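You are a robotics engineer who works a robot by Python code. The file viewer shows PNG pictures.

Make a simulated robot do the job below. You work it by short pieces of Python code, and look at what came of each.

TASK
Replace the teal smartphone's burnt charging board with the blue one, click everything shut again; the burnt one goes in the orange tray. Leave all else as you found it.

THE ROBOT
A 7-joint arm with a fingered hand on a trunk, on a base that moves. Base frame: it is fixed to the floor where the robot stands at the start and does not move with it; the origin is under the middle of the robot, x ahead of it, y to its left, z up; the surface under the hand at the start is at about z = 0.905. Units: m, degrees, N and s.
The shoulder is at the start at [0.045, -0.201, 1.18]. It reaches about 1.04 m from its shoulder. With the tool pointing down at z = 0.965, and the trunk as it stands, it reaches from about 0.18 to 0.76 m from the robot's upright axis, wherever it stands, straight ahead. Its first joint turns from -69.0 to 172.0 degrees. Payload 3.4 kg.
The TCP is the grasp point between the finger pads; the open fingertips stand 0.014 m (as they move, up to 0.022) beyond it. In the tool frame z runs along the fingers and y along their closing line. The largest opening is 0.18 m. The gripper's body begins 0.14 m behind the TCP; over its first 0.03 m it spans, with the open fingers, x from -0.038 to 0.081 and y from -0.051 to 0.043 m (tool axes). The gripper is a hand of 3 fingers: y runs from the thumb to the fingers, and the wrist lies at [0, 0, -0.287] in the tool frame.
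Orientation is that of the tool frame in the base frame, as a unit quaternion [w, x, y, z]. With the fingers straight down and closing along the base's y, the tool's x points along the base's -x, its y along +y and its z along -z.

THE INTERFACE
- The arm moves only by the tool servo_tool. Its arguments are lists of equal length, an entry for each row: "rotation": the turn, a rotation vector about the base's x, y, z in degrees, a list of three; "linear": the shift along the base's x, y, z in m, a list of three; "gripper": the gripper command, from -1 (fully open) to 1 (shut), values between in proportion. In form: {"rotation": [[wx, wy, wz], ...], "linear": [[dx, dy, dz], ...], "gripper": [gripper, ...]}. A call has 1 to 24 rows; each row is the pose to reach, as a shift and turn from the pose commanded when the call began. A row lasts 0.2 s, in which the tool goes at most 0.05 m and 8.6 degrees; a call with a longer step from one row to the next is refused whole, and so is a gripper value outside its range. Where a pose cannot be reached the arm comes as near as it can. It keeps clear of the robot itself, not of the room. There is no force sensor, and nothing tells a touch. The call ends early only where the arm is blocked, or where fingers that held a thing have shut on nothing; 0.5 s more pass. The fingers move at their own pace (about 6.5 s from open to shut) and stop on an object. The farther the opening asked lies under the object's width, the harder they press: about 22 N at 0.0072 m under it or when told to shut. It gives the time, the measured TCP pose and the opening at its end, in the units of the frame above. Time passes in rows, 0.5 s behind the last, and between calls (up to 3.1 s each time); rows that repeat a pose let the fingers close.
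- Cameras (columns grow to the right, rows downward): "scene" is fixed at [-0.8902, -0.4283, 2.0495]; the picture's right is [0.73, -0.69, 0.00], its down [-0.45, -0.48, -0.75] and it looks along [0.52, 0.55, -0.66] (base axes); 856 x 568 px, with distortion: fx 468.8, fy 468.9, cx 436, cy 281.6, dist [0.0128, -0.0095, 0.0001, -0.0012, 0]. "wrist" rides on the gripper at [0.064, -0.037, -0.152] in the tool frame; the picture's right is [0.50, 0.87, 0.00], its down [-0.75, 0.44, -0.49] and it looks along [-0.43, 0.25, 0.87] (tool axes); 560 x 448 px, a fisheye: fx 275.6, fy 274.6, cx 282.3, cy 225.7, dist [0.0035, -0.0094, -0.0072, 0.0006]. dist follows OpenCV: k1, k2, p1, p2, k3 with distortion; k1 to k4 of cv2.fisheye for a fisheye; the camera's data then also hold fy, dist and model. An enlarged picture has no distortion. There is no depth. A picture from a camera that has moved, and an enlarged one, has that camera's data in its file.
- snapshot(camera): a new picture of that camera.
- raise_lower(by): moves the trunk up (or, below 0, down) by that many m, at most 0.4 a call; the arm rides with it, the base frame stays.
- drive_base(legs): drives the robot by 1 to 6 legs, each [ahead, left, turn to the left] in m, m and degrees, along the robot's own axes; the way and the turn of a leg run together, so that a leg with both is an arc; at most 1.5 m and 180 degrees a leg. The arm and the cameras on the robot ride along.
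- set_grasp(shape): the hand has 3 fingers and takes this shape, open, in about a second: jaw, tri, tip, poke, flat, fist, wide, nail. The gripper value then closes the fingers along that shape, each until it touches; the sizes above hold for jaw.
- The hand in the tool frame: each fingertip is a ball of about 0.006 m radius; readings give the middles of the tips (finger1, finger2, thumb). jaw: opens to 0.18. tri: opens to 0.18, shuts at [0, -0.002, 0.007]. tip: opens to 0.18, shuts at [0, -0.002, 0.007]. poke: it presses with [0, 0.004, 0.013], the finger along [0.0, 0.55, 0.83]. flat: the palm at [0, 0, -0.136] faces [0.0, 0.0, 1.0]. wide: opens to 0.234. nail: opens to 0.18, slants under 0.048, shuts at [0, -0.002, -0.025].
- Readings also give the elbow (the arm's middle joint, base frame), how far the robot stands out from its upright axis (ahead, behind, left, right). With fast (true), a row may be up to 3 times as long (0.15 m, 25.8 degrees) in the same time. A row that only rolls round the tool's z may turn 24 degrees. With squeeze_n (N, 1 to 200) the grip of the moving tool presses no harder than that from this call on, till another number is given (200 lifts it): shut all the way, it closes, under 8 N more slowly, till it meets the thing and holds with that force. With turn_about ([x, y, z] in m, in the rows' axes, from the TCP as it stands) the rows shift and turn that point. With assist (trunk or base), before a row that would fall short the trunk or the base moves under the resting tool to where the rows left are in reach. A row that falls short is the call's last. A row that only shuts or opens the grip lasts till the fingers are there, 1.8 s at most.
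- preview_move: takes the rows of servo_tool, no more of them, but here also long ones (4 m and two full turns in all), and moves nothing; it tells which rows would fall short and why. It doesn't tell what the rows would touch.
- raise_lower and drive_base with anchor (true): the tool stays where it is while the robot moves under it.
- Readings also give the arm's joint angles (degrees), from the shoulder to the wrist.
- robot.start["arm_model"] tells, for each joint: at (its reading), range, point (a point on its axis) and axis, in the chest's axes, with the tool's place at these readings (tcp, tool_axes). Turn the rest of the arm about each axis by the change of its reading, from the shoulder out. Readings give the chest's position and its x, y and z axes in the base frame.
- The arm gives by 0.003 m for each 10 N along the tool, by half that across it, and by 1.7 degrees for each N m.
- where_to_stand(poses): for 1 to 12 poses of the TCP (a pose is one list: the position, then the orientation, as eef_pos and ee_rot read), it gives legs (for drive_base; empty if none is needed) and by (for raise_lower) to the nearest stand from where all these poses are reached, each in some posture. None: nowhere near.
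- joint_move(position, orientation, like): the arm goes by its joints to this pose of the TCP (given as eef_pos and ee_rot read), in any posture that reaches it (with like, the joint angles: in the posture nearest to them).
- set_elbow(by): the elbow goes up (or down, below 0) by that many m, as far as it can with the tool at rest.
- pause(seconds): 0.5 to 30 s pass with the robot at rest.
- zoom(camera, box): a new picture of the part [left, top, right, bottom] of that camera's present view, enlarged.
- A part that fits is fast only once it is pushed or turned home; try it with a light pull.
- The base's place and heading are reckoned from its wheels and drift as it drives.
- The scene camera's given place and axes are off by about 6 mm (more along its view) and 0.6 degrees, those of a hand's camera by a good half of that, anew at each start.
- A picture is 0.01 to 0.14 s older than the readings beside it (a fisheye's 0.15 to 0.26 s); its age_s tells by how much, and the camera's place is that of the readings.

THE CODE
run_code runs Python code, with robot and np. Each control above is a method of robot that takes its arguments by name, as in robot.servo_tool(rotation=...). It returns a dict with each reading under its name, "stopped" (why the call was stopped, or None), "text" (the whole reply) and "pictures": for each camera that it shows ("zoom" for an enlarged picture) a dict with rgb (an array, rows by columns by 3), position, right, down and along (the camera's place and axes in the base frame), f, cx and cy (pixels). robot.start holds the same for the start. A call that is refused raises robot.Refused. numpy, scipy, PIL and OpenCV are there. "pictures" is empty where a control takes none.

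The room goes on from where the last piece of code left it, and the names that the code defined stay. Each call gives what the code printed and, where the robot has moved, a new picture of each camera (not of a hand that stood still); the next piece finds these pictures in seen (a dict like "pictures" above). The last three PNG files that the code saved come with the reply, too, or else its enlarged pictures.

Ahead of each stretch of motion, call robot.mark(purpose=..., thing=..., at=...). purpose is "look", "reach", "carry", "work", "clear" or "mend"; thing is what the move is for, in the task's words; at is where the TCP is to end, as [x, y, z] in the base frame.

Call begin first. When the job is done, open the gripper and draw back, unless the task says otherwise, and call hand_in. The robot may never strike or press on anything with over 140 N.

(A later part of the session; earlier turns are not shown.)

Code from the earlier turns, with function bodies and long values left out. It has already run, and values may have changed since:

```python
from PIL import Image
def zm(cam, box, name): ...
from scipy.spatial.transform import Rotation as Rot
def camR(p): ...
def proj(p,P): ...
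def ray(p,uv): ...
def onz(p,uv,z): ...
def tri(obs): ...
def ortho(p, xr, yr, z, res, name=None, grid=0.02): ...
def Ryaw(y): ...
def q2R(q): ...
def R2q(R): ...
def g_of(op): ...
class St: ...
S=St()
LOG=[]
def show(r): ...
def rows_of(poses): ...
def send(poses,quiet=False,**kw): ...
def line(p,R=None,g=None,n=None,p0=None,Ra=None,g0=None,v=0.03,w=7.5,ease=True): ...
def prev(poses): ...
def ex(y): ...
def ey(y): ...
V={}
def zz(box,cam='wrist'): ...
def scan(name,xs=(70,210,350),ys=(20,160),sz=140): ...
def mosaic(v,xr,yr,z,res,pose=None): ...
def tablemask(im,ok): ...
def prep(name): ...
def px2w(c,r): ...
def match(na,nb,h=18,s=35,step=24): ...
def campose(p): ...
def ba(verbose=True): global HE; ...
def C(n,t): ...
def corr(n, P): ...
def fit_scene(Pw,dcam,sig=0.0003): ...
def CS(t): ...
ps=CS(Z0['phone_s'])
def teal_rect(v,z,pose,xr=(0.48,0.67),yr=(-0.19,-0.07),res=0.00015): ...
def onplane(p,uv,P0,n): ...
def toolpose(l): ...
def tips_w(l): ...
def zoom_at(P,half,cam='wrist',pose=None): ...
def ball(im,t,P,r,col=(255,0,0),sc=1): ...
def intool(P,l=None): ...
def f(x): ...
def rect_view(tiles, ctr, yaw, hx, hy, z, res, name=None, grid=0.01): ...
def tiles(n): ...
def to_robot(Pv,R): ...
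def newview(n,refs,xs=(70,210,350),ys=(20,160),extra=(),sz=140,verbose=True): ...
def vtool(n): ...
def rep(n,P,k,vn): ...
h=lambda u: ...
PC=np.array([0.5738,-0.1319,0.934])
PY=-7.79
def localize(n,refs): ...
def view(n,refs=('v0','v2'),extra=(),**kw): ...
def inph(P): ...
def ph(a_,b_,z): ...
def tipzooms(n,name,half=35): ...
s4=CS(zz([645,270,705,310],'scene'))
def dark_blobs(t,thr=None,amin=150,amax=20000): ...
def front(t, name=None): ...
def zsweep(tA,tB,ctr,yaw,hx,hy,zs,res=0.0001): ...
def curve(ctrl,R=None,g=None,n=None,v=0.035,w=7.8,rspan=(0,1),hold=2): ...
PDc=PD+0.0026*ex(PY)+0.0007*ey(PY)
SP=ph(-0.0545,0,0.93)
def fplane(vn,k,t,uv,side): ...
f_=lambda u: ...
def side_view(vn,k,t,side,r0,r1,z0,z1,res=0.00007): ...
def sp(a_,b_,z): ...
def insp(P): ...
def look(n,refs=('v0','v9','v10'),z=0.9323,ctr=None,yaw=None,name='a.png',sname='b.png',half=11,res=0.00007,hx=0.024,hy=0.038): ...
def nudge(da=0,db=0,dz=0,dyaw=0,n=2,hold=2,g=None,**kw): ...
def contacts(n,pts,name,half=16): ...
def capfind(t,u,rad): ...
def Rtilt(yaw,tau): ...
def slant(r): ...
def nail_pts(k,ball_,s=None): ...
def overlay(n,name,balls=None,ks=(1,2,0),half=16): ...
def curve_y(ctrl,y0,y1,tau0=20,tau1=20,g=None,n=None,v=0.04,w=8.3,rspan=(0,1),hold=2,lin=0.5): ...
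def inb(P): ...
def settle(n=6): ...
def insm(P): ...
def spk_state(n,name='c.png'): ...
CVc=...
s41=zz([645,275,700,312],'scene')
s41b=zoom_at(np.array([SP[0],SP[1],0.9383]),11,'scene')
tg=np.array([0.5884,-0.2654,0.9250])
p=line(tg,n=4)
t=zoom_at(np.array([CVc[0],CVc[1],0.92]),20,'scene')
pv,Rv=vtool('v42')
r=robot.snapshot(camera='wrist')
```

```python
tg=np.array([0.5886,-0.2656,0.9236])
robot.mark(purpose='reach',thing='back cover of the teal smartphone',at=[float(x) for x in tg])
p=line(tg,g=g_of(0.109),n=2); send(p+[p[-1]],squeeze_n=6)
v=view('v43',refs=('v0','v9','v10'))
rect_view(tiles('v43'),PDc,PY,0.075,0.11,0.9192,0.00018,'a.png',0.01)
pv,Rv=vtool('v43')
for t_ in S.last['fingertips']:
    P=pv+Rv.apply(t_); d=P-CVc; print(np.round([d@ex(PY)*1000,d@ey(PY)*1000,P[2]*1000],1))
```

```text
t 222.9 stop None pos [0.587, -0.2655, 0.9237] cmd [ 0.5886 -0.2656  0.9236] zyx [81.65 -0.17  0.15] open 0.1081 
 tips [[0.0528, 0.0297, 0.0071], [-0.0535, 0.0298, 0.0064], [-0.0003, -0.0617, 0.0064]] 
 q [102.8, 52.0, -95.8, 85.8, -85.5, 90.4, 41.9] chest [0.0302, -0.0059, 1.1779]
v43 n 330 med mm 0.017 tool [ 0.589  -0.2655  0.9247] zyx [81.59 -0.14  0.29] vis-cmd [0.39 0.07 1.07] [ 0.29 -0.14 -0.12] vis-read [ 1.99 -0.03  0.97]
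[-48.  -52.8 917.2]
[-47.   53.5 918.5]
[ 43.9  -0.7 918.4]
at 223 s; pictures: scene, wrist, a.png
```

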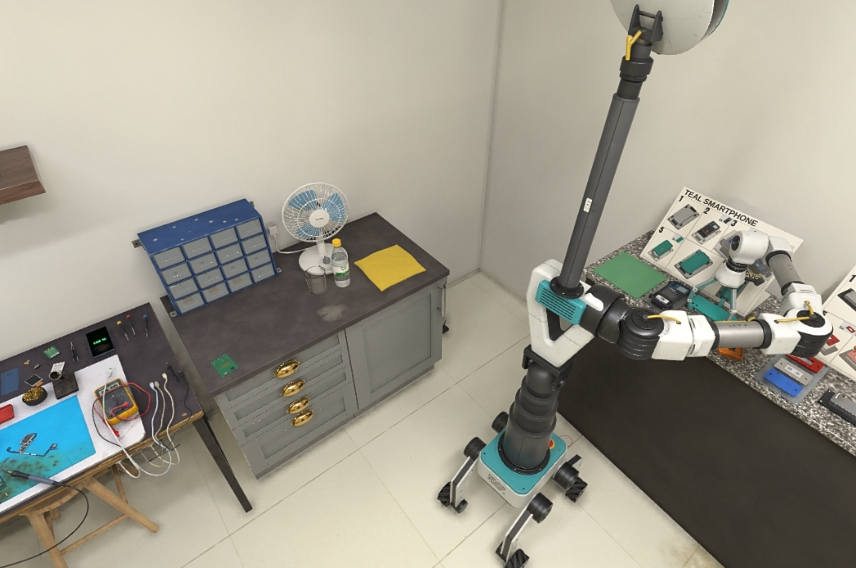

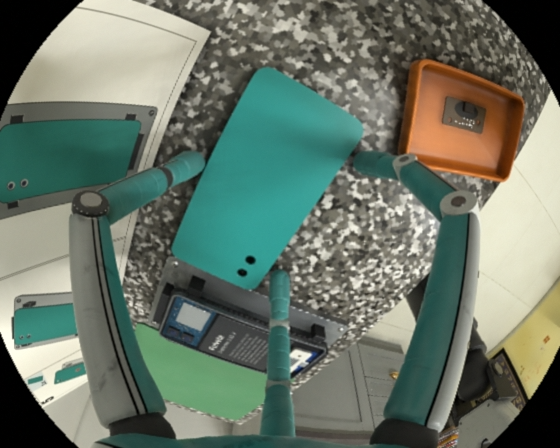

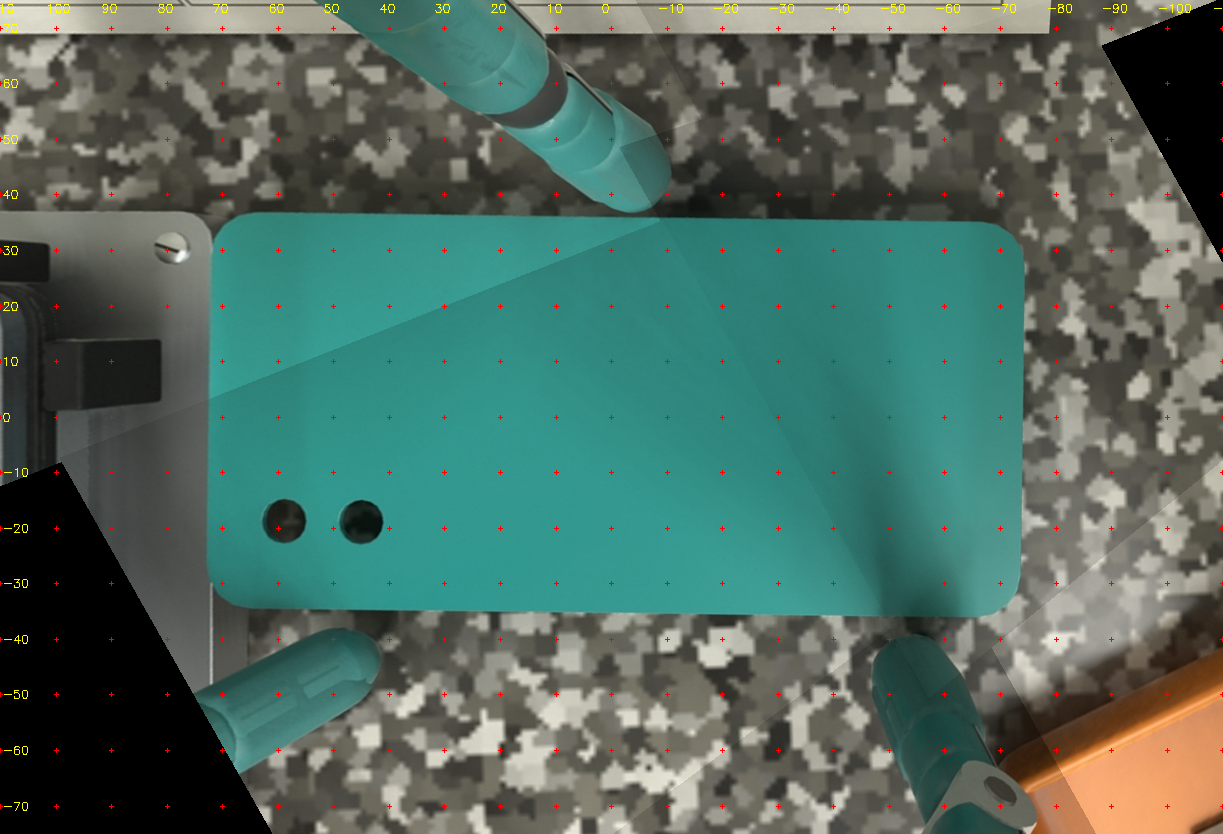

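```python
r=send([(S.p,S.R,1.0)],squeeze_n=5)
v=view('v44',refs=('v0','v9','v10'))
rect_view(tiles('v44'),PDc,PY,0.075,0.11,0.9192,0.00018,'a.png',0.01)
pv,Rv=vtool('v44')
for t_ in S.last['fingertips']:
    P=pv+Rv.apply(t_); d=P-CVc; print(np.round([d@ex(PY)*1000,d@ey(PY)*1000,P[2]*1000],1))
t=zoom_at(np.array([CVc[0],CVc[1],0.92]),20,'scene'); Image.fromarray(t['rgb']).resize((1284,853),Image.BICUBIC).save('b.png')
```

```text
t 224.5 stop None pos [0.587, -0.2656, 0.9237] cmd [ 0.5886 -0.2656  0.9236] zyx [81.65 -0.17  0.15] open 0.0908 
 tips [[0.0421, 0.0263, 0.0078], [-0.0426, 0.0256, 0.0069], [-0.0006, -0.0549, 0.0072]] 
 q [102.8, 52.1, -95.8, 85.8, -85.5, 90.4, 41.9] chest [0.0302, -0.0059, 1.1779]
v44 n 288 med mm 0.015 tool [ 0.5886 -0.2653  0.9234] zyx [81.6  -0.13  0.29] vis-cmd [ 0.03  0.31 -0.16] [ 0.29 -0.13 -0.11] vis-read [ 1.63  0.31 -0.26]
[-44.9 -41.9 915.4]
[-43.3  42.8 916.7]
[ 36.7  -0.1 916.3]
at 225 s; pictures: scene, wrist, a.png, b.png
```

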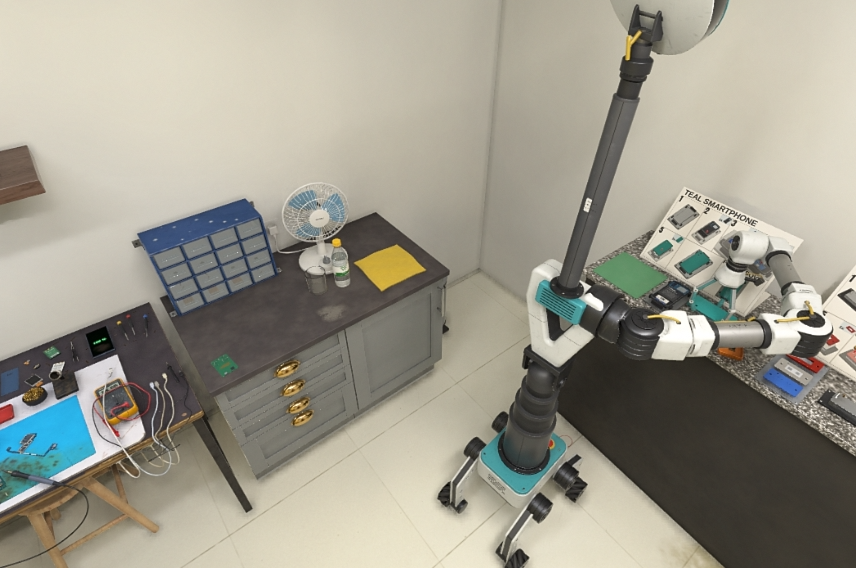

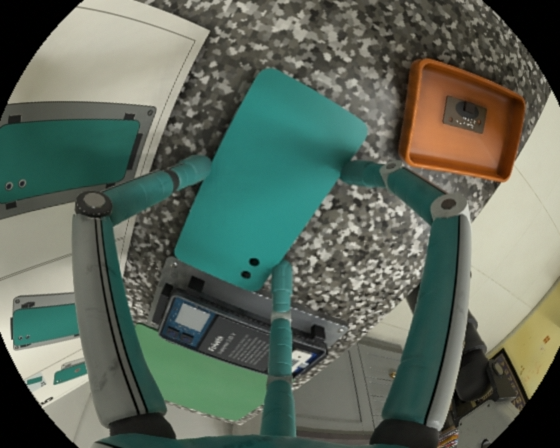

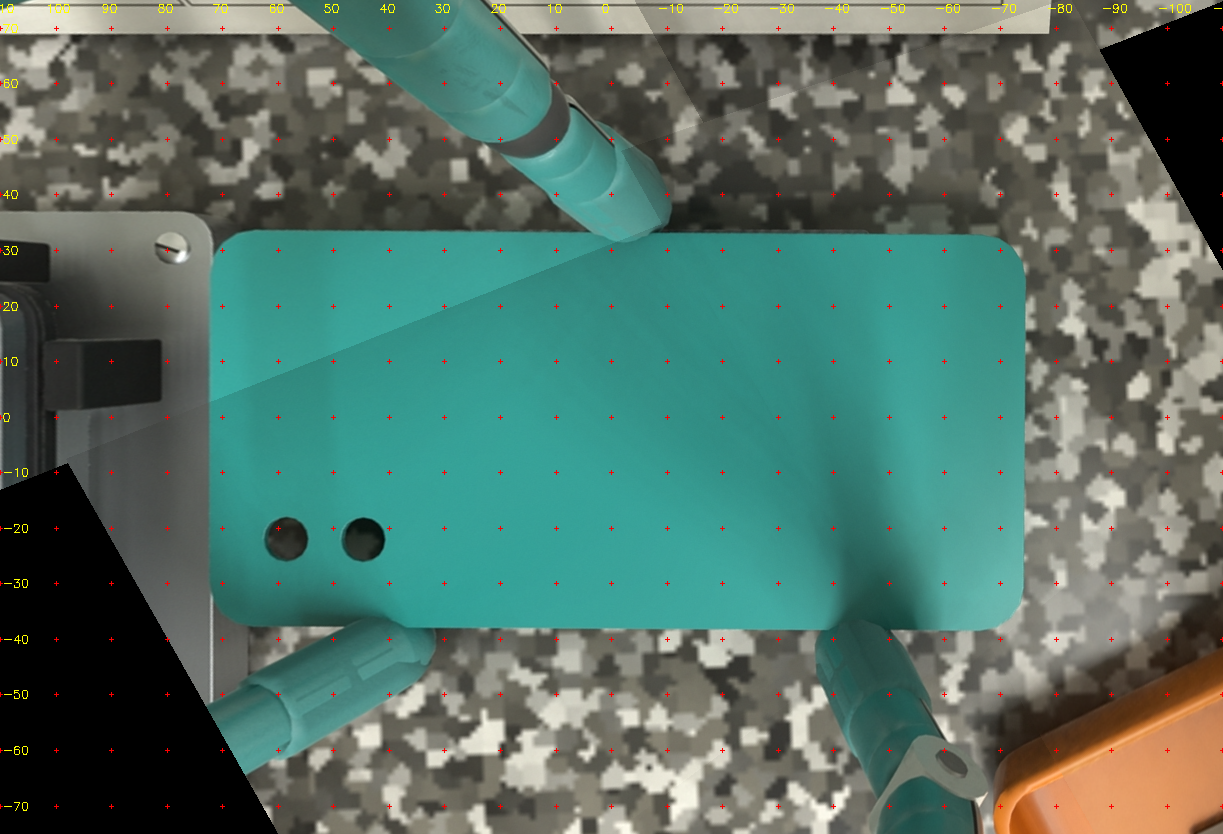

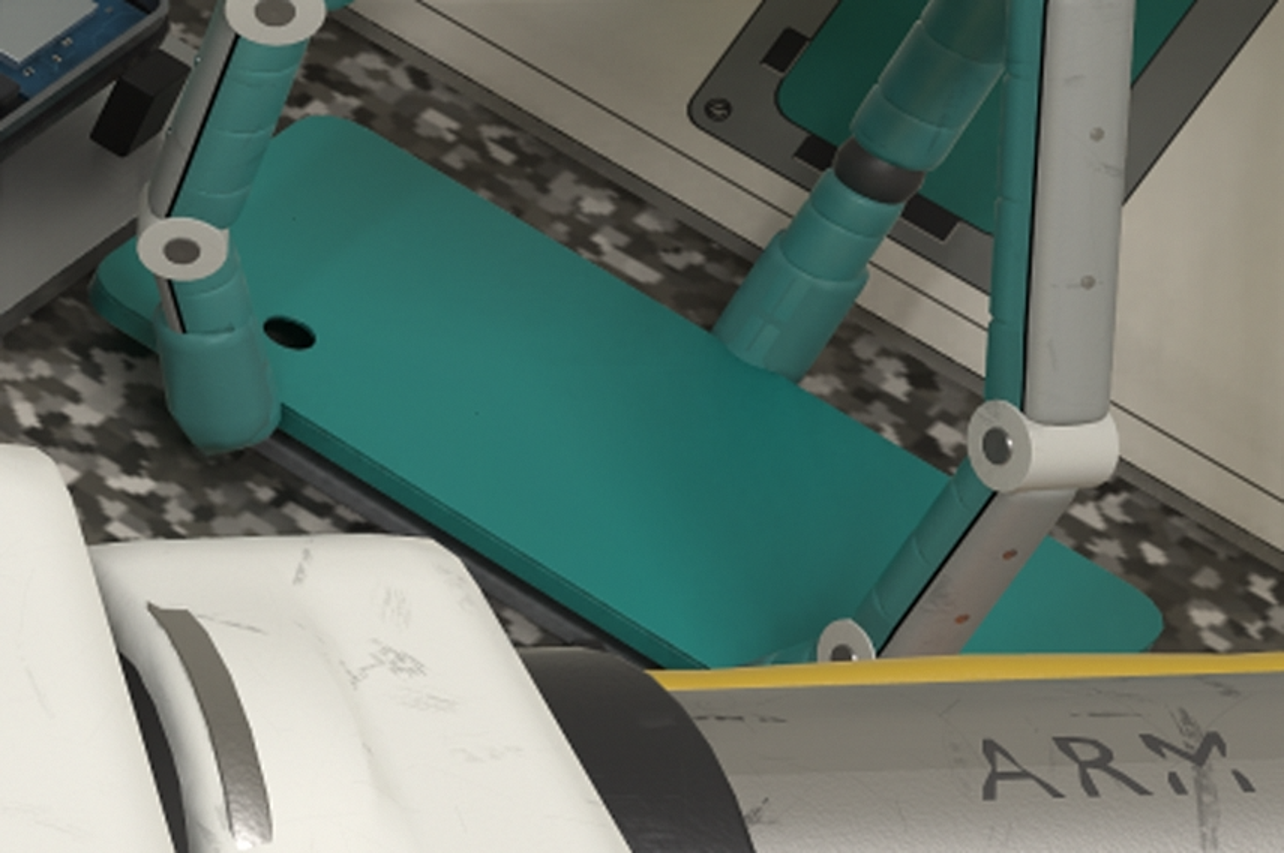

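```python
pv,Rv=vtool('v44')
cc=PDc-0.0023*ex(PY)-0.0010*ey(PY); cc[2]=0.9192
cin=Rv.inv().apply(cc-pv); print('cover in tool',cin)
Rp=Ryaw(PY-0.14)
place=ph(0,0,0.9339)-Rp.apply(cin); print(place)
pre=place+np.array([-0.0005,0.0005,0.0115])
robot.mark(purpose='carry',thing='back cover of the teal smartphone',at=[float(x) for x in place])
r=send(line(S.p+[0,0,0.024],n=4,ease=False))
if 0.08<r['opening']<0.095 and not r['stopped']:
    p=curve_y([S.p+[-0.006,0.003,0.04],pre+[0,-0.005,0.05],pre],PY+90-0.5,PY-0.14,0,0,n=17,rspan=(0.05,0.9),hold=3)
    print(len(p),robot.preview_move(**rows_of(p))['text'])
    mx=-1
    for q in p:
        cs=[q[0]+q[1].apply(cin+[sx*0.0734,sy*0.0358,0.0047]) for sx in(-1,1) for sy in(-1,1)]
        print(np.round(q[0],3),'max a rel PDc',round(max((c_-PDc)@ex(PY) for c_ in cs),3),'zmin',round(min(c_[2] for c_ in cs),3))
```

```text
cover in tool [-0.0001 -0.0148  0.0043]
[ 0.5758 -0.1173  0.9382]
t 225.9 stop None pos [0.5883, -0.2649, 0.9482] cmd [ 0.5886 -0.2656  0.9476] zyx [81.65 -0.17  0.15] open 0.0907 
 tips [[0.0405, 0.0263, 0.0078], [-0.042, 0.026, 0.0067], [-0.0006, -0.0549, 0.0072]] 
 q [104.5, 51.9, -94.9, 85.5, -84.6, 92.8, 41.9] chest [0.0302, -0.006, 1.1779]
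20 every row is in reach
fingertips at the last pose, as now bent (base frame): [[0.537, -0.085, 0.942], [0.619, -0.096, 0.942], [0.567, -0.171, 0.942]]
[ 0.588 -0.265  0.949] max a rel PDc 0.034 zmin 0.94
[ 0.588 -0.265  0.952] max a rel PDc 0.036 zmin 0.943
[ 0.587 -0.262  0.957] max a rel PDc 0.04 zmin 0.948
[ 0.586 -0.257  0.963] max a rel PDc 0.046 zmin 0.954
[ 0.585 -0.248  0.969] max a rel PDc 0.051 zmin 0.96
[ 0.583 -0.236  0.974] max a rel PDc 0.054 zmin 0.965
[ 0.582 -0.22   0.979] max a rel PDc 0.055 zmin 0.97
[ 0.58  -0.201  0.982] max a rel PDc 0.054 zmin 0.973
[ 0.579 -0.182  0.983] max a rel PDc 0.051 zmin 0.974
[ 0.578 -0.164  0.981] max a rel PDc 0.047 zmin 0.972
[ 0.577 -0.148  0.978] max a rel PDc 0.042 zmin 0.969
[ 0.576 -0.135  0.973] max a rel PDc 0.037 zmin 0.964
[ 0.576 -0.126  0.967] max a rel PDc 0.03 zmin 0.958
[ 0.575 -0.121  0.961] max a rel PDc 0.026 zmin 0.952
[ 0.575 -0.118  0.955] max a rel PDc 0.023 zmin 0.946
[ 0.575 -0.117  0.951] max a rel PDc 0.023 zmin 0.942
[ 0.575 -0.117  0.95 ] max a rel PDc 0.023 zmin 0.941
[ 0.575 -0.117  0.95 ] max a rel PDc 0.023 zmin 0.941
[ 0.575 -0.117  0.95 ] max a rel PDc 0.023 zmin 0.941
[ 0.575 -0.117  0.95 ] max a rel PDc 0.023 zmin 0.941
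at 226 s; pictures: scene, wrist
```

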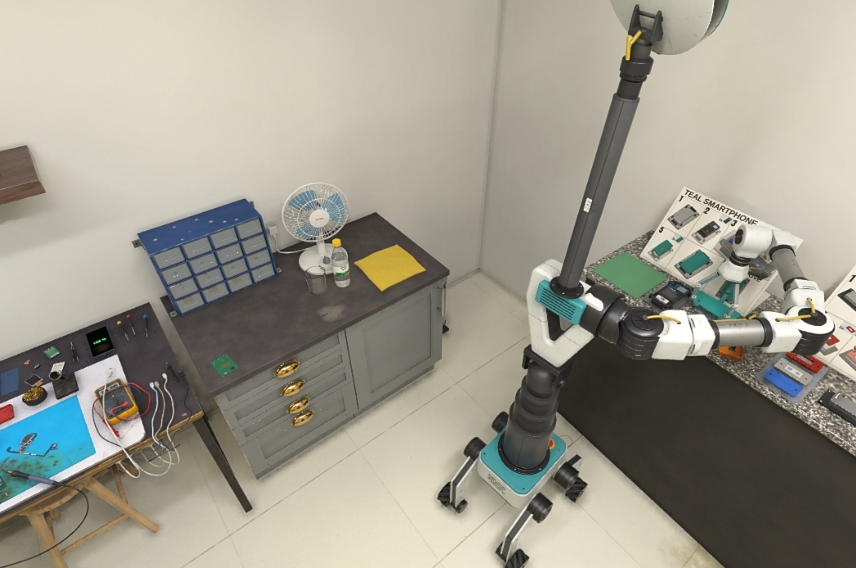

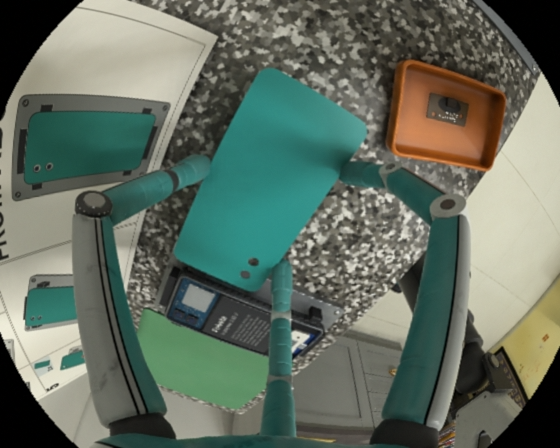

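```python
r=send(p[:-1])
v=view('v45',refs=('v0','v2','v4'))
rect_view(tiles('v45'),PC,PY,0.095,0.075,0.9455,0.00018,'a.png',0.01)
s45=zz([645,275,700,312],'scene'); Image.fromarray(s45['rgb']).resize((1284,853),Image.BICUBIC).save('b.png')
```

```text
t 230.0 stop None pos [0.5735, -0.1157, 0.9505] cmd [ 0.5753 -0.1168  0.9497] zyx [-7.57  0.22  0.13] open 0.0913 
 tips [[0.041, 0.0249, 0.0066], [-0.0426, 0.0249, 0.0073], [0.0003, -0.0556, 0.0065]] 
 q [104.7, 36.7, -95.9, 87.0, -82.1, 90.7, 147.5] chest [0.0305, -0.004, 1.1804]
v45 n 437 med mm 0.013 tool [ 0.5754 -0.1178  0.9497] zyx [-7.66  0.28  0.03] vis-cmd [ 0.11 -1.01  0.04] [0.04 0.28 0.27] vis-read [ 1.86 -2.08 -0.8 ]
at 230 s; pictures: scene, wrist, a.png, b.png
```

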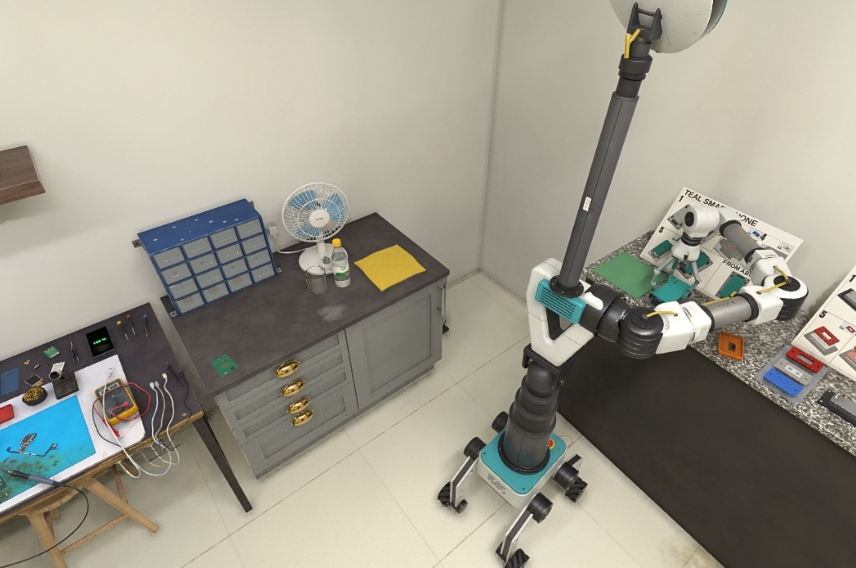

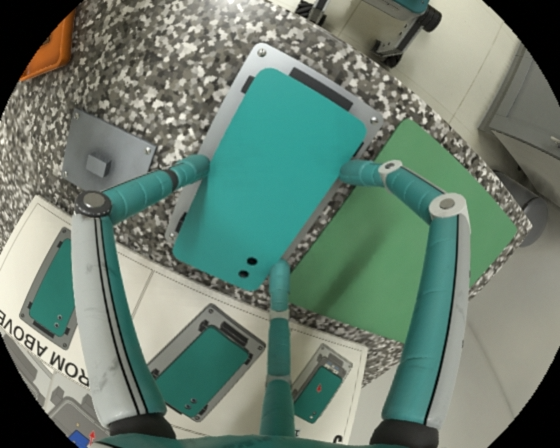

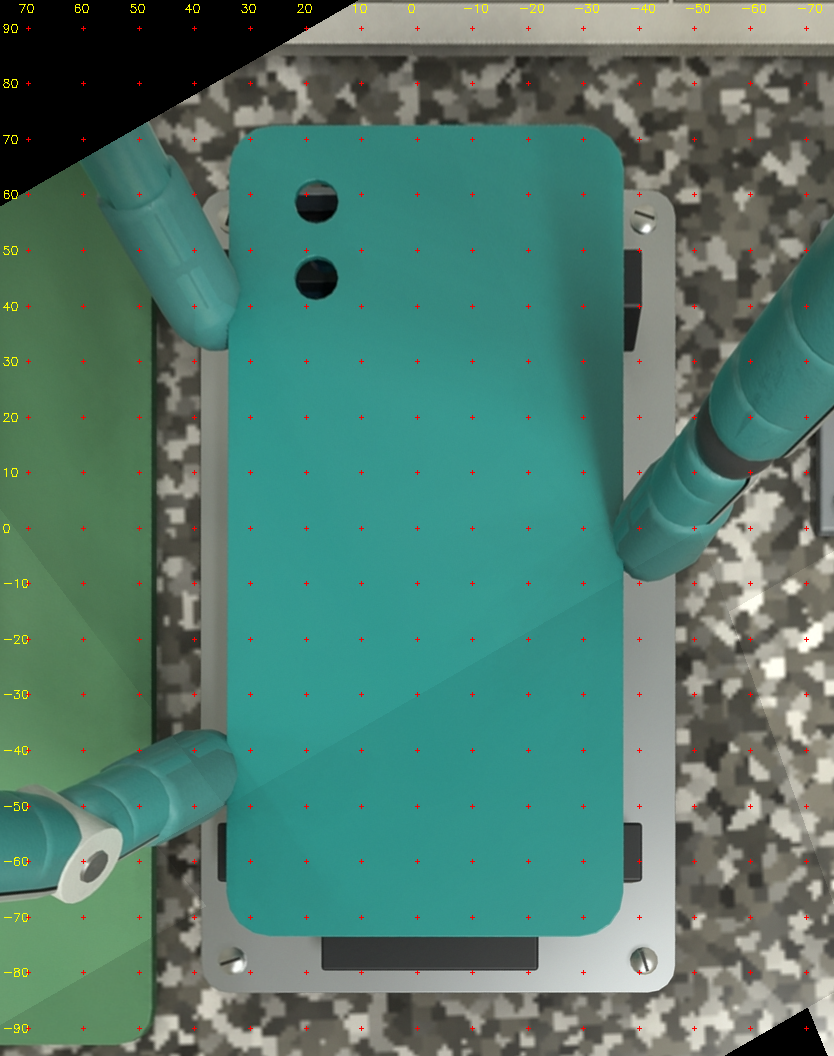

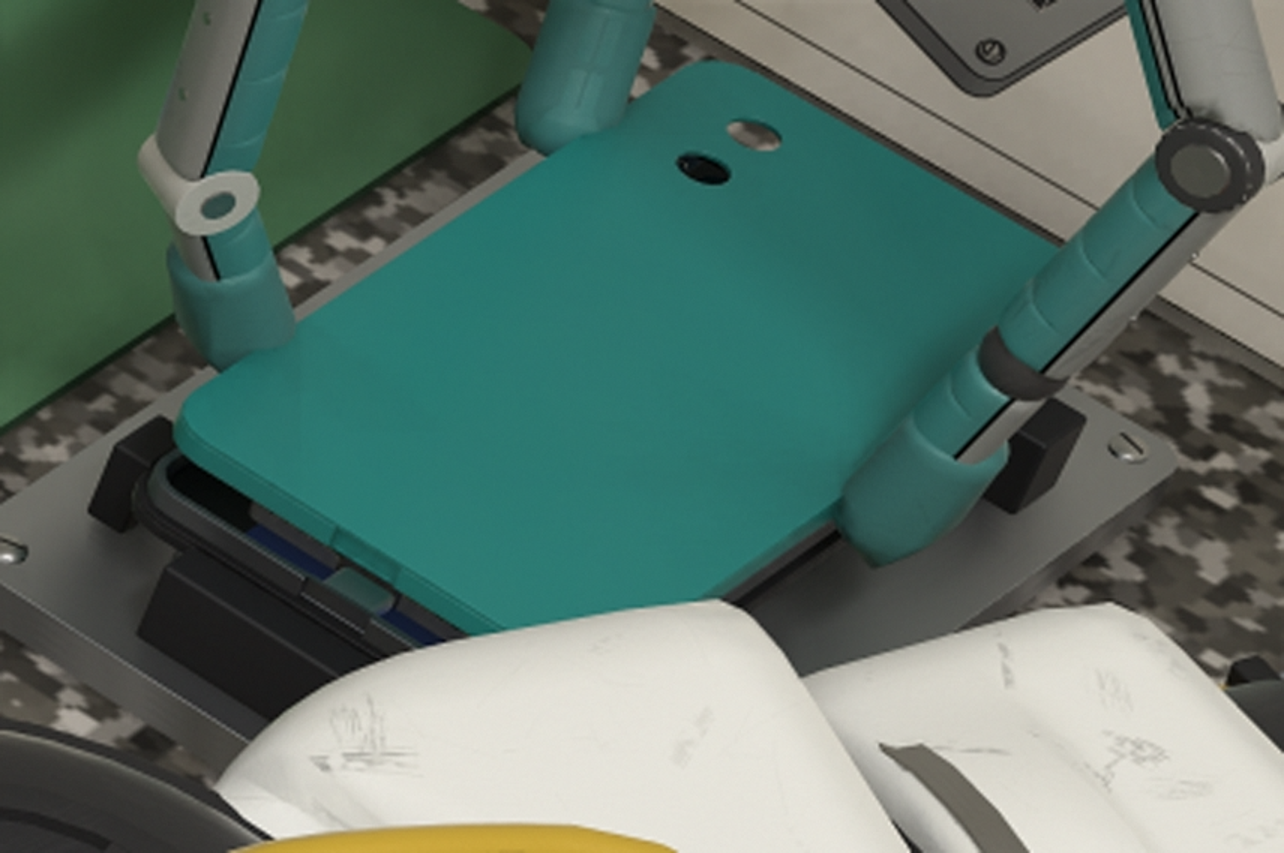

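```python
from scipy.optimize import least_squares
from scipy.ndimage import map_coordinates, gaussian_filter1d
RPH=Rot.from_euler('z',PY,degrees=True); O_=ph(0,0,0.9333)
def cpose(x): return O_+RPH.apply(np.array(x[:3])*1e-3), RPH*Rot.from_rotvec(x[3:],degrees=True)
def samp(tl,P):
    best=None
    for t in tl:
        uv=proj(t,P); h,w=t['rgb'].shape[:2]
        if (uv[:,0]>2).all() and (uv[:,0]<w-3).all() and (uv[:,1]>2).all() and (uv[:,1]<h-3).all() and (best is None or t['f']>best[0]['f']): best=(t,uv)
    if best is None: return None,None
    t,uv=best
    return np.stack([map_coordinates(t['rgb'][...,k],[uv[:,1],uv[:,0]],order=1,output=float) for k in range(3)],-1),t
def cedges(tl,x,sides=(0,1,2,3),L=73.2,W=35.7,rng=2.5):
    o,R=cpose(x); out=[]; s=np.arange(-rng,rng,0.04)
    for k in sides:
        n=np.array([(1,0,0),(-1,0,0),(0,1,0),(0,-1,0)][k],float); tg=np.array([abs(n[1]),abs(n[0]),0]); d=L if k<2 else W
        for u in (np.arange(-26,26.1,1) if k<2 else np.arange(-63,63.1,1.5)):
            P=o+R.apply(((d+s)[:,None]*n+u*tg)*1e-3); c_,t=samp(tl,P)
            if c_ is None: continue
            f=gaussian_filter1d((c_[:,1]+c_[:,2])/2-c_[:,0],1.5); a_=np.median(f[:20]); b_=np.median(f[-20:])
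            if a_<40 or b_>0.3*a_: continue
            h=(a_+b_)/2; idx=np.where((f[:-1]>h)&(f[1:]<=h))[0]
            if len(idx)!=1: continue
            i=idx[0]; w=(f[i]-h)/(f[i]-f[i+1]); Q=P[i]*(1-w)+P[i+1]*w
            out.append((k,np.array(t['position']),Q))
    return out
def cres(E,x,D):
    o,R=cpose(x); k=np.array([e[0] for e in E]); c_=R.inv().apply(np.array([e[1] for e in E])-o); q=R.inv().apply(np.array([e[2] for e in E])-o)
    X=(c_+(q-c_)*(c_[:,2]/(c_[:,2]-q[:,2]))[:,None])*1e3
    return np.choose(k,[X[:,0],-X[:,0],X[:,1],-X[:,1]])-np.array(D)[k],k,X
for n in ('v0','v1','v2','v3','v4','v5'):
    try:
        E=cedges(tiles(n),np.zeros(6)); r_,k,X=cres(E,np.zeros(6),[0]*4)
        print(n,np.round(vtool(n)[0],4),[(int((k==j).sum()),round(float(np.median(r_[k==j])),2),round(float(np.degrees(np.polyfit(X[k==j,1 if j<2 else 0],r_[k==j],1)[0])),2)) for j in range(4) if (k==j).sum()>3])
    except Exception as e: print(n,e)
for nm,t in (('ps',ps),('s4',s4)):
    E=cedges([CS(t)],np.zeros(6)); r_,k,X=cres(E,np.zeros(6),[0]*4)
    print(nm,[(j,int((k==j).sum()),round(float(np.median(r_[k==j])),2)) for j in range(4) if (k==j).sum()>3])
```

```text
v0 [ 0.4512 -0.1899  1.1002] [(53, 73.77, -0.04), (53, 74.36, -0.25), (85, 35.65, -0.03), (85, 36.37, -0.01)]
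v1 [ 0.5804 -0.1189  0.9941] [(53, 73.74, 0.0), (53, 73.27, 0.03), (83, 35.68, -0.04), (85, 35.72, 0.01)]
v2 [ 0.5745 -0.11    0.9412] [(51, 73.8, 0.05), (53, 73.25, 0.03), (83, 35.75, -0.0), (81, 35.67, -0.0)]
v3 [ 0.5764 -0.1141  0.9383] [(10, 74.74, 2.43), (53, 72.89, 0.13), (50, 37.04, 0.04), (61, 35.47, 0.01)]
v4 [ 0.5773 -0.112   0.9389] [(52, 74.64, -0.02), (53, 73.46, 0.13), (83, 36.07, 0.11), (85, 35.89, -0.11)]
v5 [ 0.5762 -0.1138  0.9392] [(51, 74.76, 0.4), (53, 73.28, -0.11), (59, 35.96, -0.2), (61, 36.06, 0.14)]
ps [(0, 53, 73.88), (2, 54, 35.75), (3, 85, 36.29)]
s4 [(0, 43, 74.82), (2, 85, 36.24), (3, 40, 35.65)]
at 230 s; pictures: none, as the robot has not moved
```

```python
DD=(73.8,73.25,35.75,35.67)
def cfit(n,s=None,x0=np.zeros(6),pr=True):
    x=np.array(x0,float)
    for it in range(3):
        E=cedges(tiles(n),x,rng=2.5)
        Es=cedges([CS(s)],x,sides=(0,2),rng=2.5) if s is not None else []
        f=lambda x: np.r_[cres(E,x,DD)[0],(0.5*cres(Es,x,(73.88,0,35.75,0))[0] if Es else [])]
        x=least_squares(f,x,loss='cauchy',f_scale=0.07,x_scale=1).x
    if pr: print(n,'a,b,z mm',np.round(x[:3],2),'roll(a),pitch(b),yaw',np.round(x[3:],2),'n',len(E),len(Es),'med',round(float(np.median(np.abs(f(x)))),3))
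    return x
cfit('v2',ps); cfit('v2'); cfit('v4',s4); cfit('v4')
x45=cfit('v45',s45,[-0.5,-1.4,12,0,0,0]); cfit('v45',None,x45)
pv,Rv=vtool('v45'); o,R=cpose(x45); print(Rv.inv().apply(o-pv))
```

```text
v2 a,b,z mm [0.01 0.   0.01] roll(a),pitch(b),yaw [-0.02  0.02  0.  ] n 268 107 med 0.012
v2 a,b,z mm [0.01 0.   0.01] roll(a),pitch(b),yaw [0.02 0.02 0.  ] n 268 0 med 0.016
v4 a,b,z mm [-0.15 -0.07  1.15] roll(a),pitch(b),yaw [0.07 0.04 0.13] n 273 137 med 0.024
v4 a,b,z mm [-0.15 -0.07  1.18] roll(a),pitch(b),yaw [-0.02  0.01  0.12] n 273 0 med 0.016
v45 a,b,z mm [-0.28 -1.48 11.67] roll(a),pitch(b),yaw [-0.17  0.44 -0.08] n 234 104 med 0.034
v45 a,b,z mm [-0.27 -1.48 11.7 ] roll(a),pitch(b),yaw [-0.15  0.5  -0.07] n 234 0 med 0.015
[-0.0001 -0.0157  0.0047]
at 230 s; pictures: none, as the robot has not moved
```

```python
def cmove(n,x,ztarget,gain=(1,1),rg=1.0):
    pv,Rv=vtool(n); o,R=cpose(x)
    dR=Rot.from_rotvec(rg*(RPH*R.inv()).as_rotvec())
    o2=o+RPH.apply(np.array([-x[0]*gain[0],-x[1]*gain[1],ztarget-x[2]])*1e-3)
    pv2=o2+dR.apply(pv-o)
    return S.p+(pv2-pv), dR*S.R
tg,Rt=cmove('v45',x45,5.3); print(tg)
p=line(tg,Rt,n=4); send(p+[p[-1]]*2)
v=view('v46',refs=('v0','v2','v4'))
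s46=zz([645,275,700,312],'scene'); Image.fromarray(s46['rgb']).resize((1284,853),Image.BICUBIC).save('b.png')
x46=cfit('v46',s46,[0,0,5.3,0,0,0])
```

```text
[ 0.5757 -0.1153  0.9433]
t 231.2 stop None pos [0.5751, -0.1136, 0.9436] cmd [ 0.5757 -0.1153  0.9433] zyx [-7.57 -0.35  0.09] open 0.0913 
 tips [[0.041, 0.0249, 0.0066], [-0.0426, 0.0249, 0.0073], [0.0003, -0.0556, 0.0065]] 
 q [105.4, 36.8, -97.5, 87.7, -82.0, 88.8, 147.9] chest [0.0306, -0.004, 1.18]
v46 n 430 med mm 0.014 tool [ 0.5763 -0.1164  0.9433] zyx [-7.63 -0.36  0.13] vis-cmd [ 0.67 -1.06 -0.01] [0.02 0.1  0.22] vis-read [ 1.24 -2.81 -0.28]
v46 a,b,z mm [ 0.53 -0.06  5.33] roll(a),pitch(b),yaw [0.04 0.05 0.05] n 230 105 med 0.031
at 231 s; pictures: scene, wrist, b.png
```

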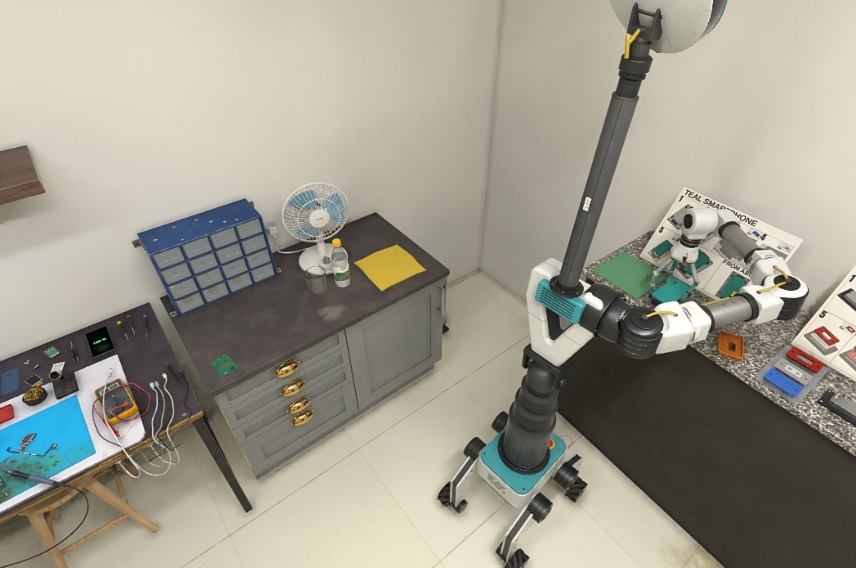

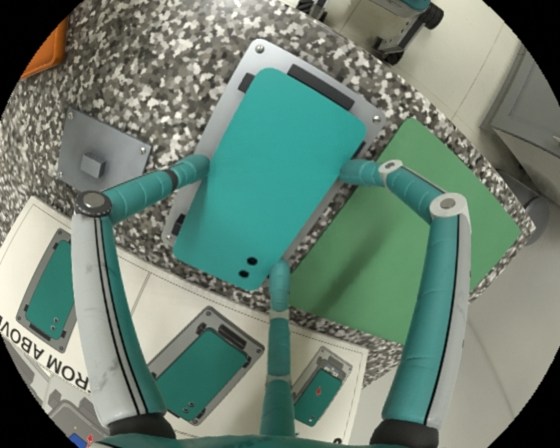

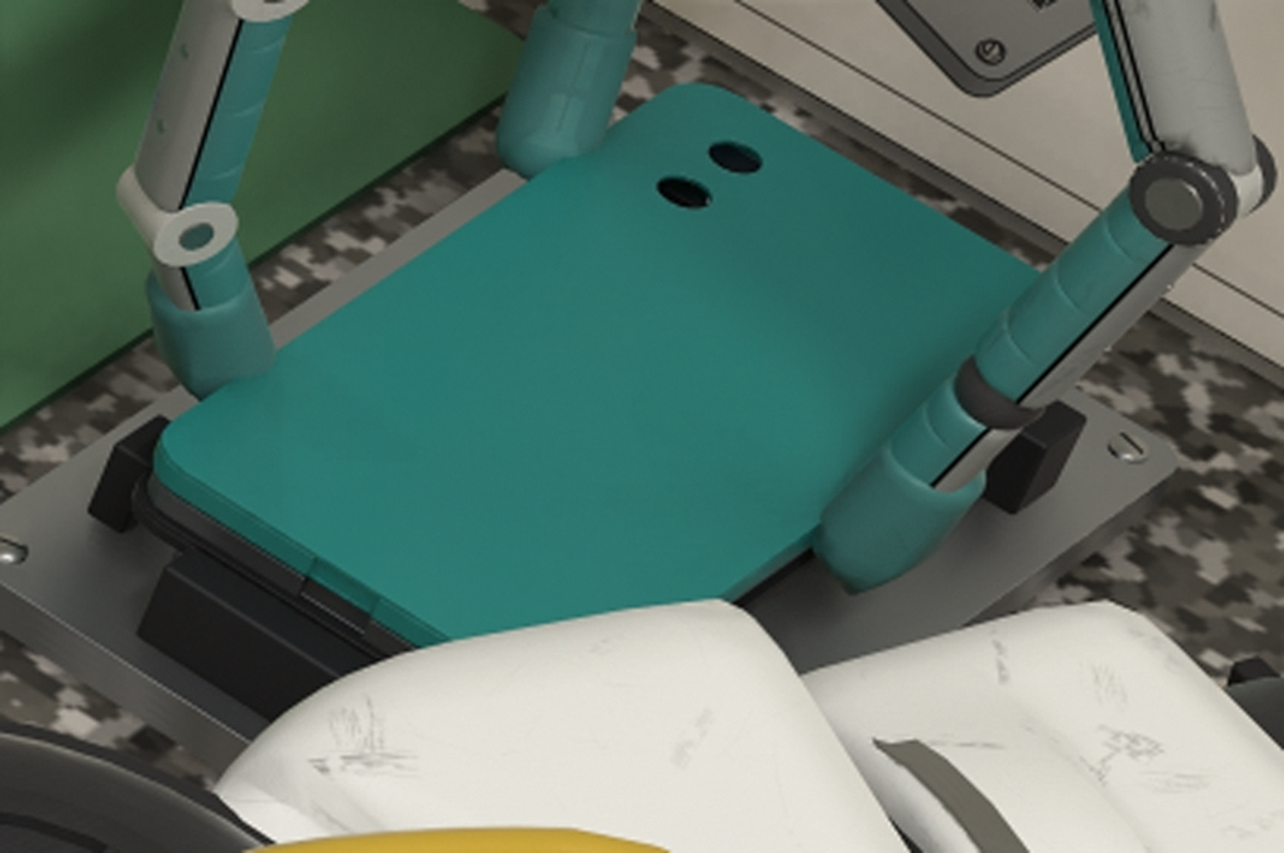

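```python
tg,Rt=cmove('v46',x46,0.9,gain=(1.15,1),rg=0); print(tg)
mid=np.array([tg[0],tg[1],S.p[2]-0.0005])
p=curve([mid,tg],n=5,hold=1); send(p)
v=view('v47',refs=('v0','v2','v4'))
s47=zz([645,275,700,312],'scene'); Image.fromarray(s47['rgb']).resize((1284,853),Image.BICUBIC).save('b.png')
x47=cfit('v47',s47,[0,0,1.5,0,0,0])
```

```text
[ 0.5751 -0.1152  0.9389]
t 232.5 stop None pos [0.574, -0.1133, 0.938] cmd [ 0.5751 -0.1152  0.9389] zyx [-7.57 -0.35  0.09] open 0.0912 
 tips [[0.041, 0.0249, 0.0066], [-0.0426, 0.0249, 0.0073], [0.0003, -0.0556, 0.0065]] 
 q [105.0, 36.8, -97.6, 87.9, -82.3, 88.5, 148.0] chest [0.0306, -0.004, 1.18]
v47 n 457 med mm 0.015 tool [ 0.5756 -0.116   0.9399] zyx [-7.64 -0.38  0.13] vis-cmd [ 0.57 -0.8   0.96] [0.02 0.08 0.21] vis-read [ 1.65 -2.71  1.88]
v47 a,b,z mm [-0.25  0.27  1.81] roll(a),pitch(b),yaw [-0.05  0.28  0.1 ] n 236 104 med 0.039
at 233 s; pictures: scene, wrist, b.png
```

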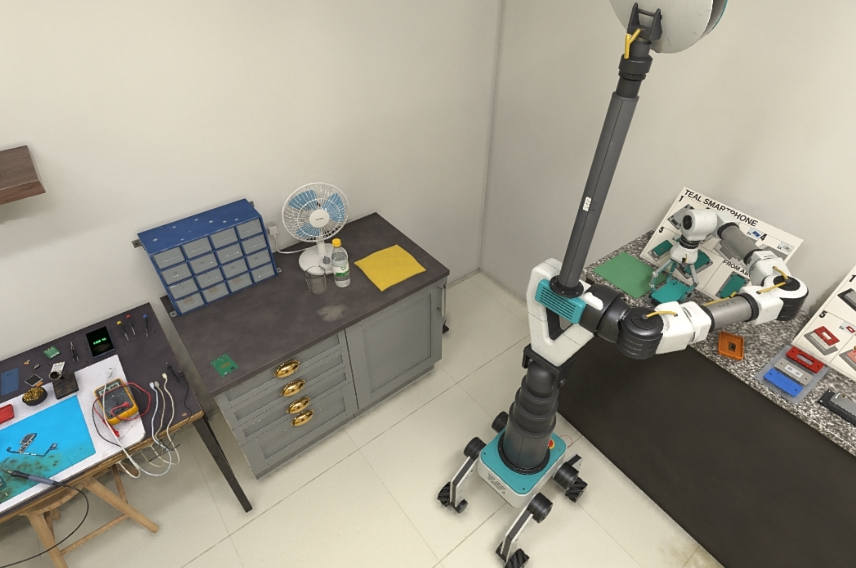

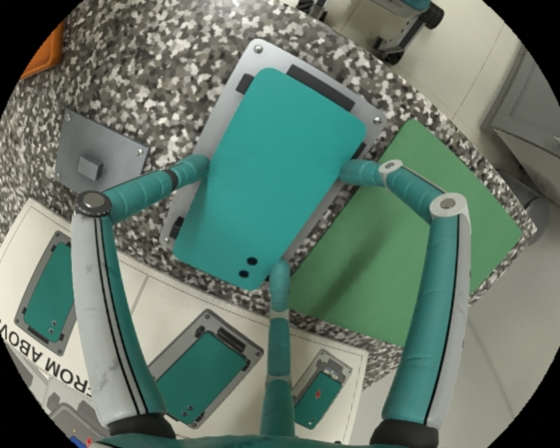

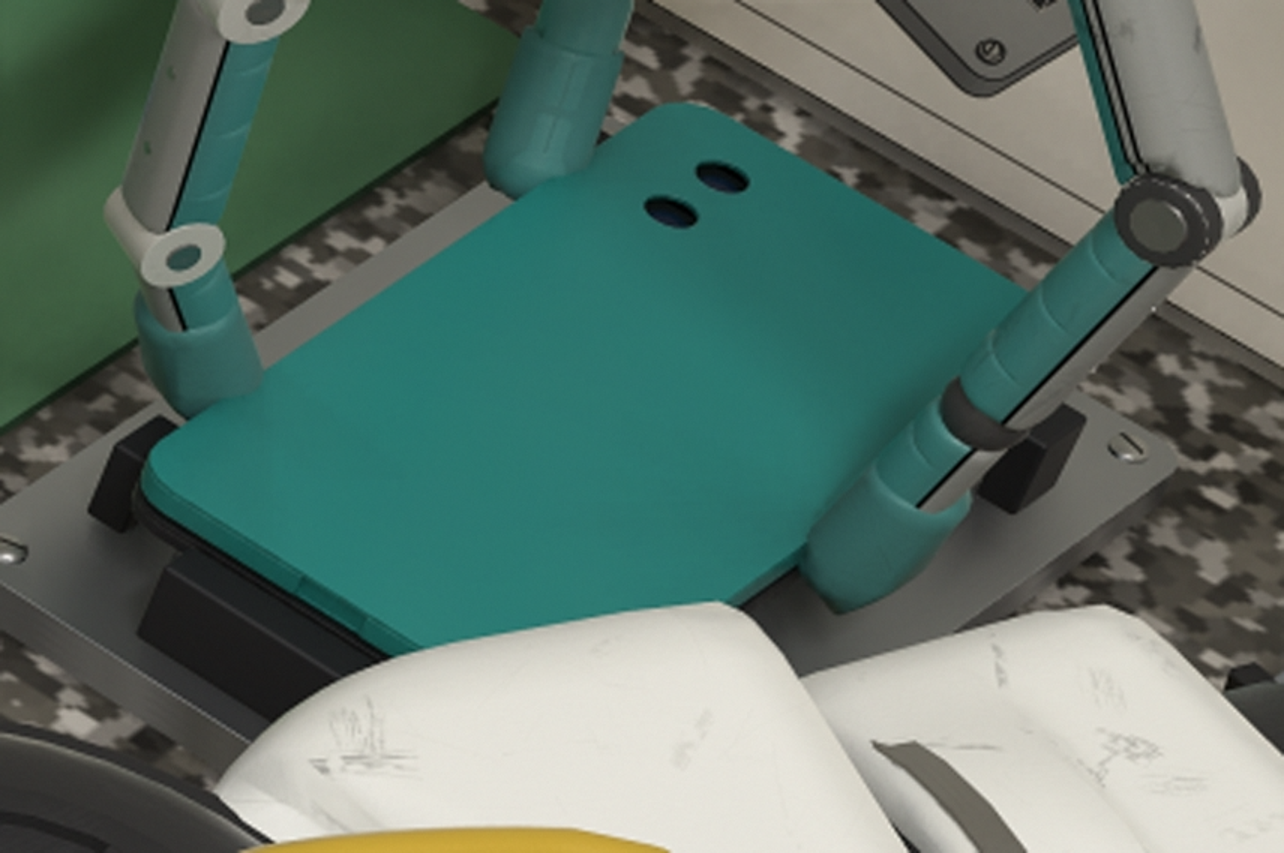

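```python
hover=ph(0,0.003,0.9545)+np.array([-0.0005,0.001,0])
robot.mark(purpose='clear',thing='back cover of the teal smartphone',at=[float(x) for x in S.p+[0,0,0.018]])
p0=S.p.copy(); g=g_of(0.104)
p=[(p0+1e-3*(db*ey(PY)+np.array([0,0,dz])),S.R,g) for db,dz in ((-0.3,-0.2),(-0.6,0.1),(-0.8,1.3),(-0.8,4),(-0.8,9),(-0.8,14.5),(-1.5,18))]
r=send(p)
v=view('v48',refs=('v0','v2','v4'))
s48=zz([645,275,700,312],'scene'); Image.fromarray(s48['rgb']).resize((1284,853),Image.BICUBIC).save('b.png')
x48=cfit('v48',s48,[0,0,1.2,0,0,0])
if abs(x48[0])<0.7 and abs(x48[1])<0.7 and x48[2]<1.9 and np.abs(x48[3:]).max()<0.8:
    robot.mark(purpose='reach',thing='back cover of the teal smartphone (to press it home)',at=[float(x) for x in hover])
    p=curve([np.array([hover[0],hover[1],0.9575]),hover],g=g_of(0.05),n=9,hold=0); send(p,squeeze_n=30)
    v=view('v49',refs=('v0','v2','v4'))
    s49=zz([645,275,700,312],'scene'); Image.fromarray(s49['rgb']).resize((1284,853),Image.BICUBIC).save('b.png')
    x49=cfit('v49',s49,x48)
```

```text
t 235.2 stop None pos [0.5754, -0.1143, 0.9558] cmd [ 0.5749 -0.1167  0.9569] zyx [-7.57 -0.35  0.09] open 0.1044 
 tips [[0.051, 0.0294, 0.007], [-0.0509, 0.0294, 0.0078], [0.0003, -0.0588, 0.0068]] 
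 q [106.2, 36.8, -96.9, 87.4, -81.4, 90.1, 147.7] chest [0.0306, -0.004, 1.18]
v48 n 458 med mm 0.012 tool [ 0.5764 -0.1169  0.9552] zyx [-7.64 -0.4   0.14] vis-cmd [ 1.57 -0.21 -1.67] [0.03 0.05 0.21] vis-read [ 1.05 -2.61 -0.56]
v48 a,b,z mm [ 0.12 -0.41  1.19] roll(a),pitch(b),yaw [-0.03  0.03  0.  ] n 264 133 med 0.012
t 238.0 stop None pos [0.5722, -0.127, 0.9542] cmd [ 0.5737 -0.1279  0.9545] zyx [-7.57 -0.35  0.09] open 0.0504 
 tips [[0.0269, 0.0146, 0.0071], [-0.0273, 0.0161, 0.0077], [0.0002, -0.0323, 0.0067]] 
 q [106.1, 38.5, -96.9, 88.4, -81.7, 90.0, 147.0] chest [0.0306, -0.0041, 1.18]
v49 n 477 med mm 0.017 tool [ 0.5739 -0.1291  0.9548] zyx [-7.62 -0.37  0.15] vis-cmd [ 0.18 -1.21  0.3 ] [0.04 0.08 0.23] vis-read [ 1.69 -2.14  0.6 ]
v49 a,b,z mm [ 0.12 -0.43  1.22] roll(a),pitch(b),yaw [-0.04  0.06 -0.02] n 217 91 med 0.015
at 238 s; pictures: scene, wrist, b.png
```

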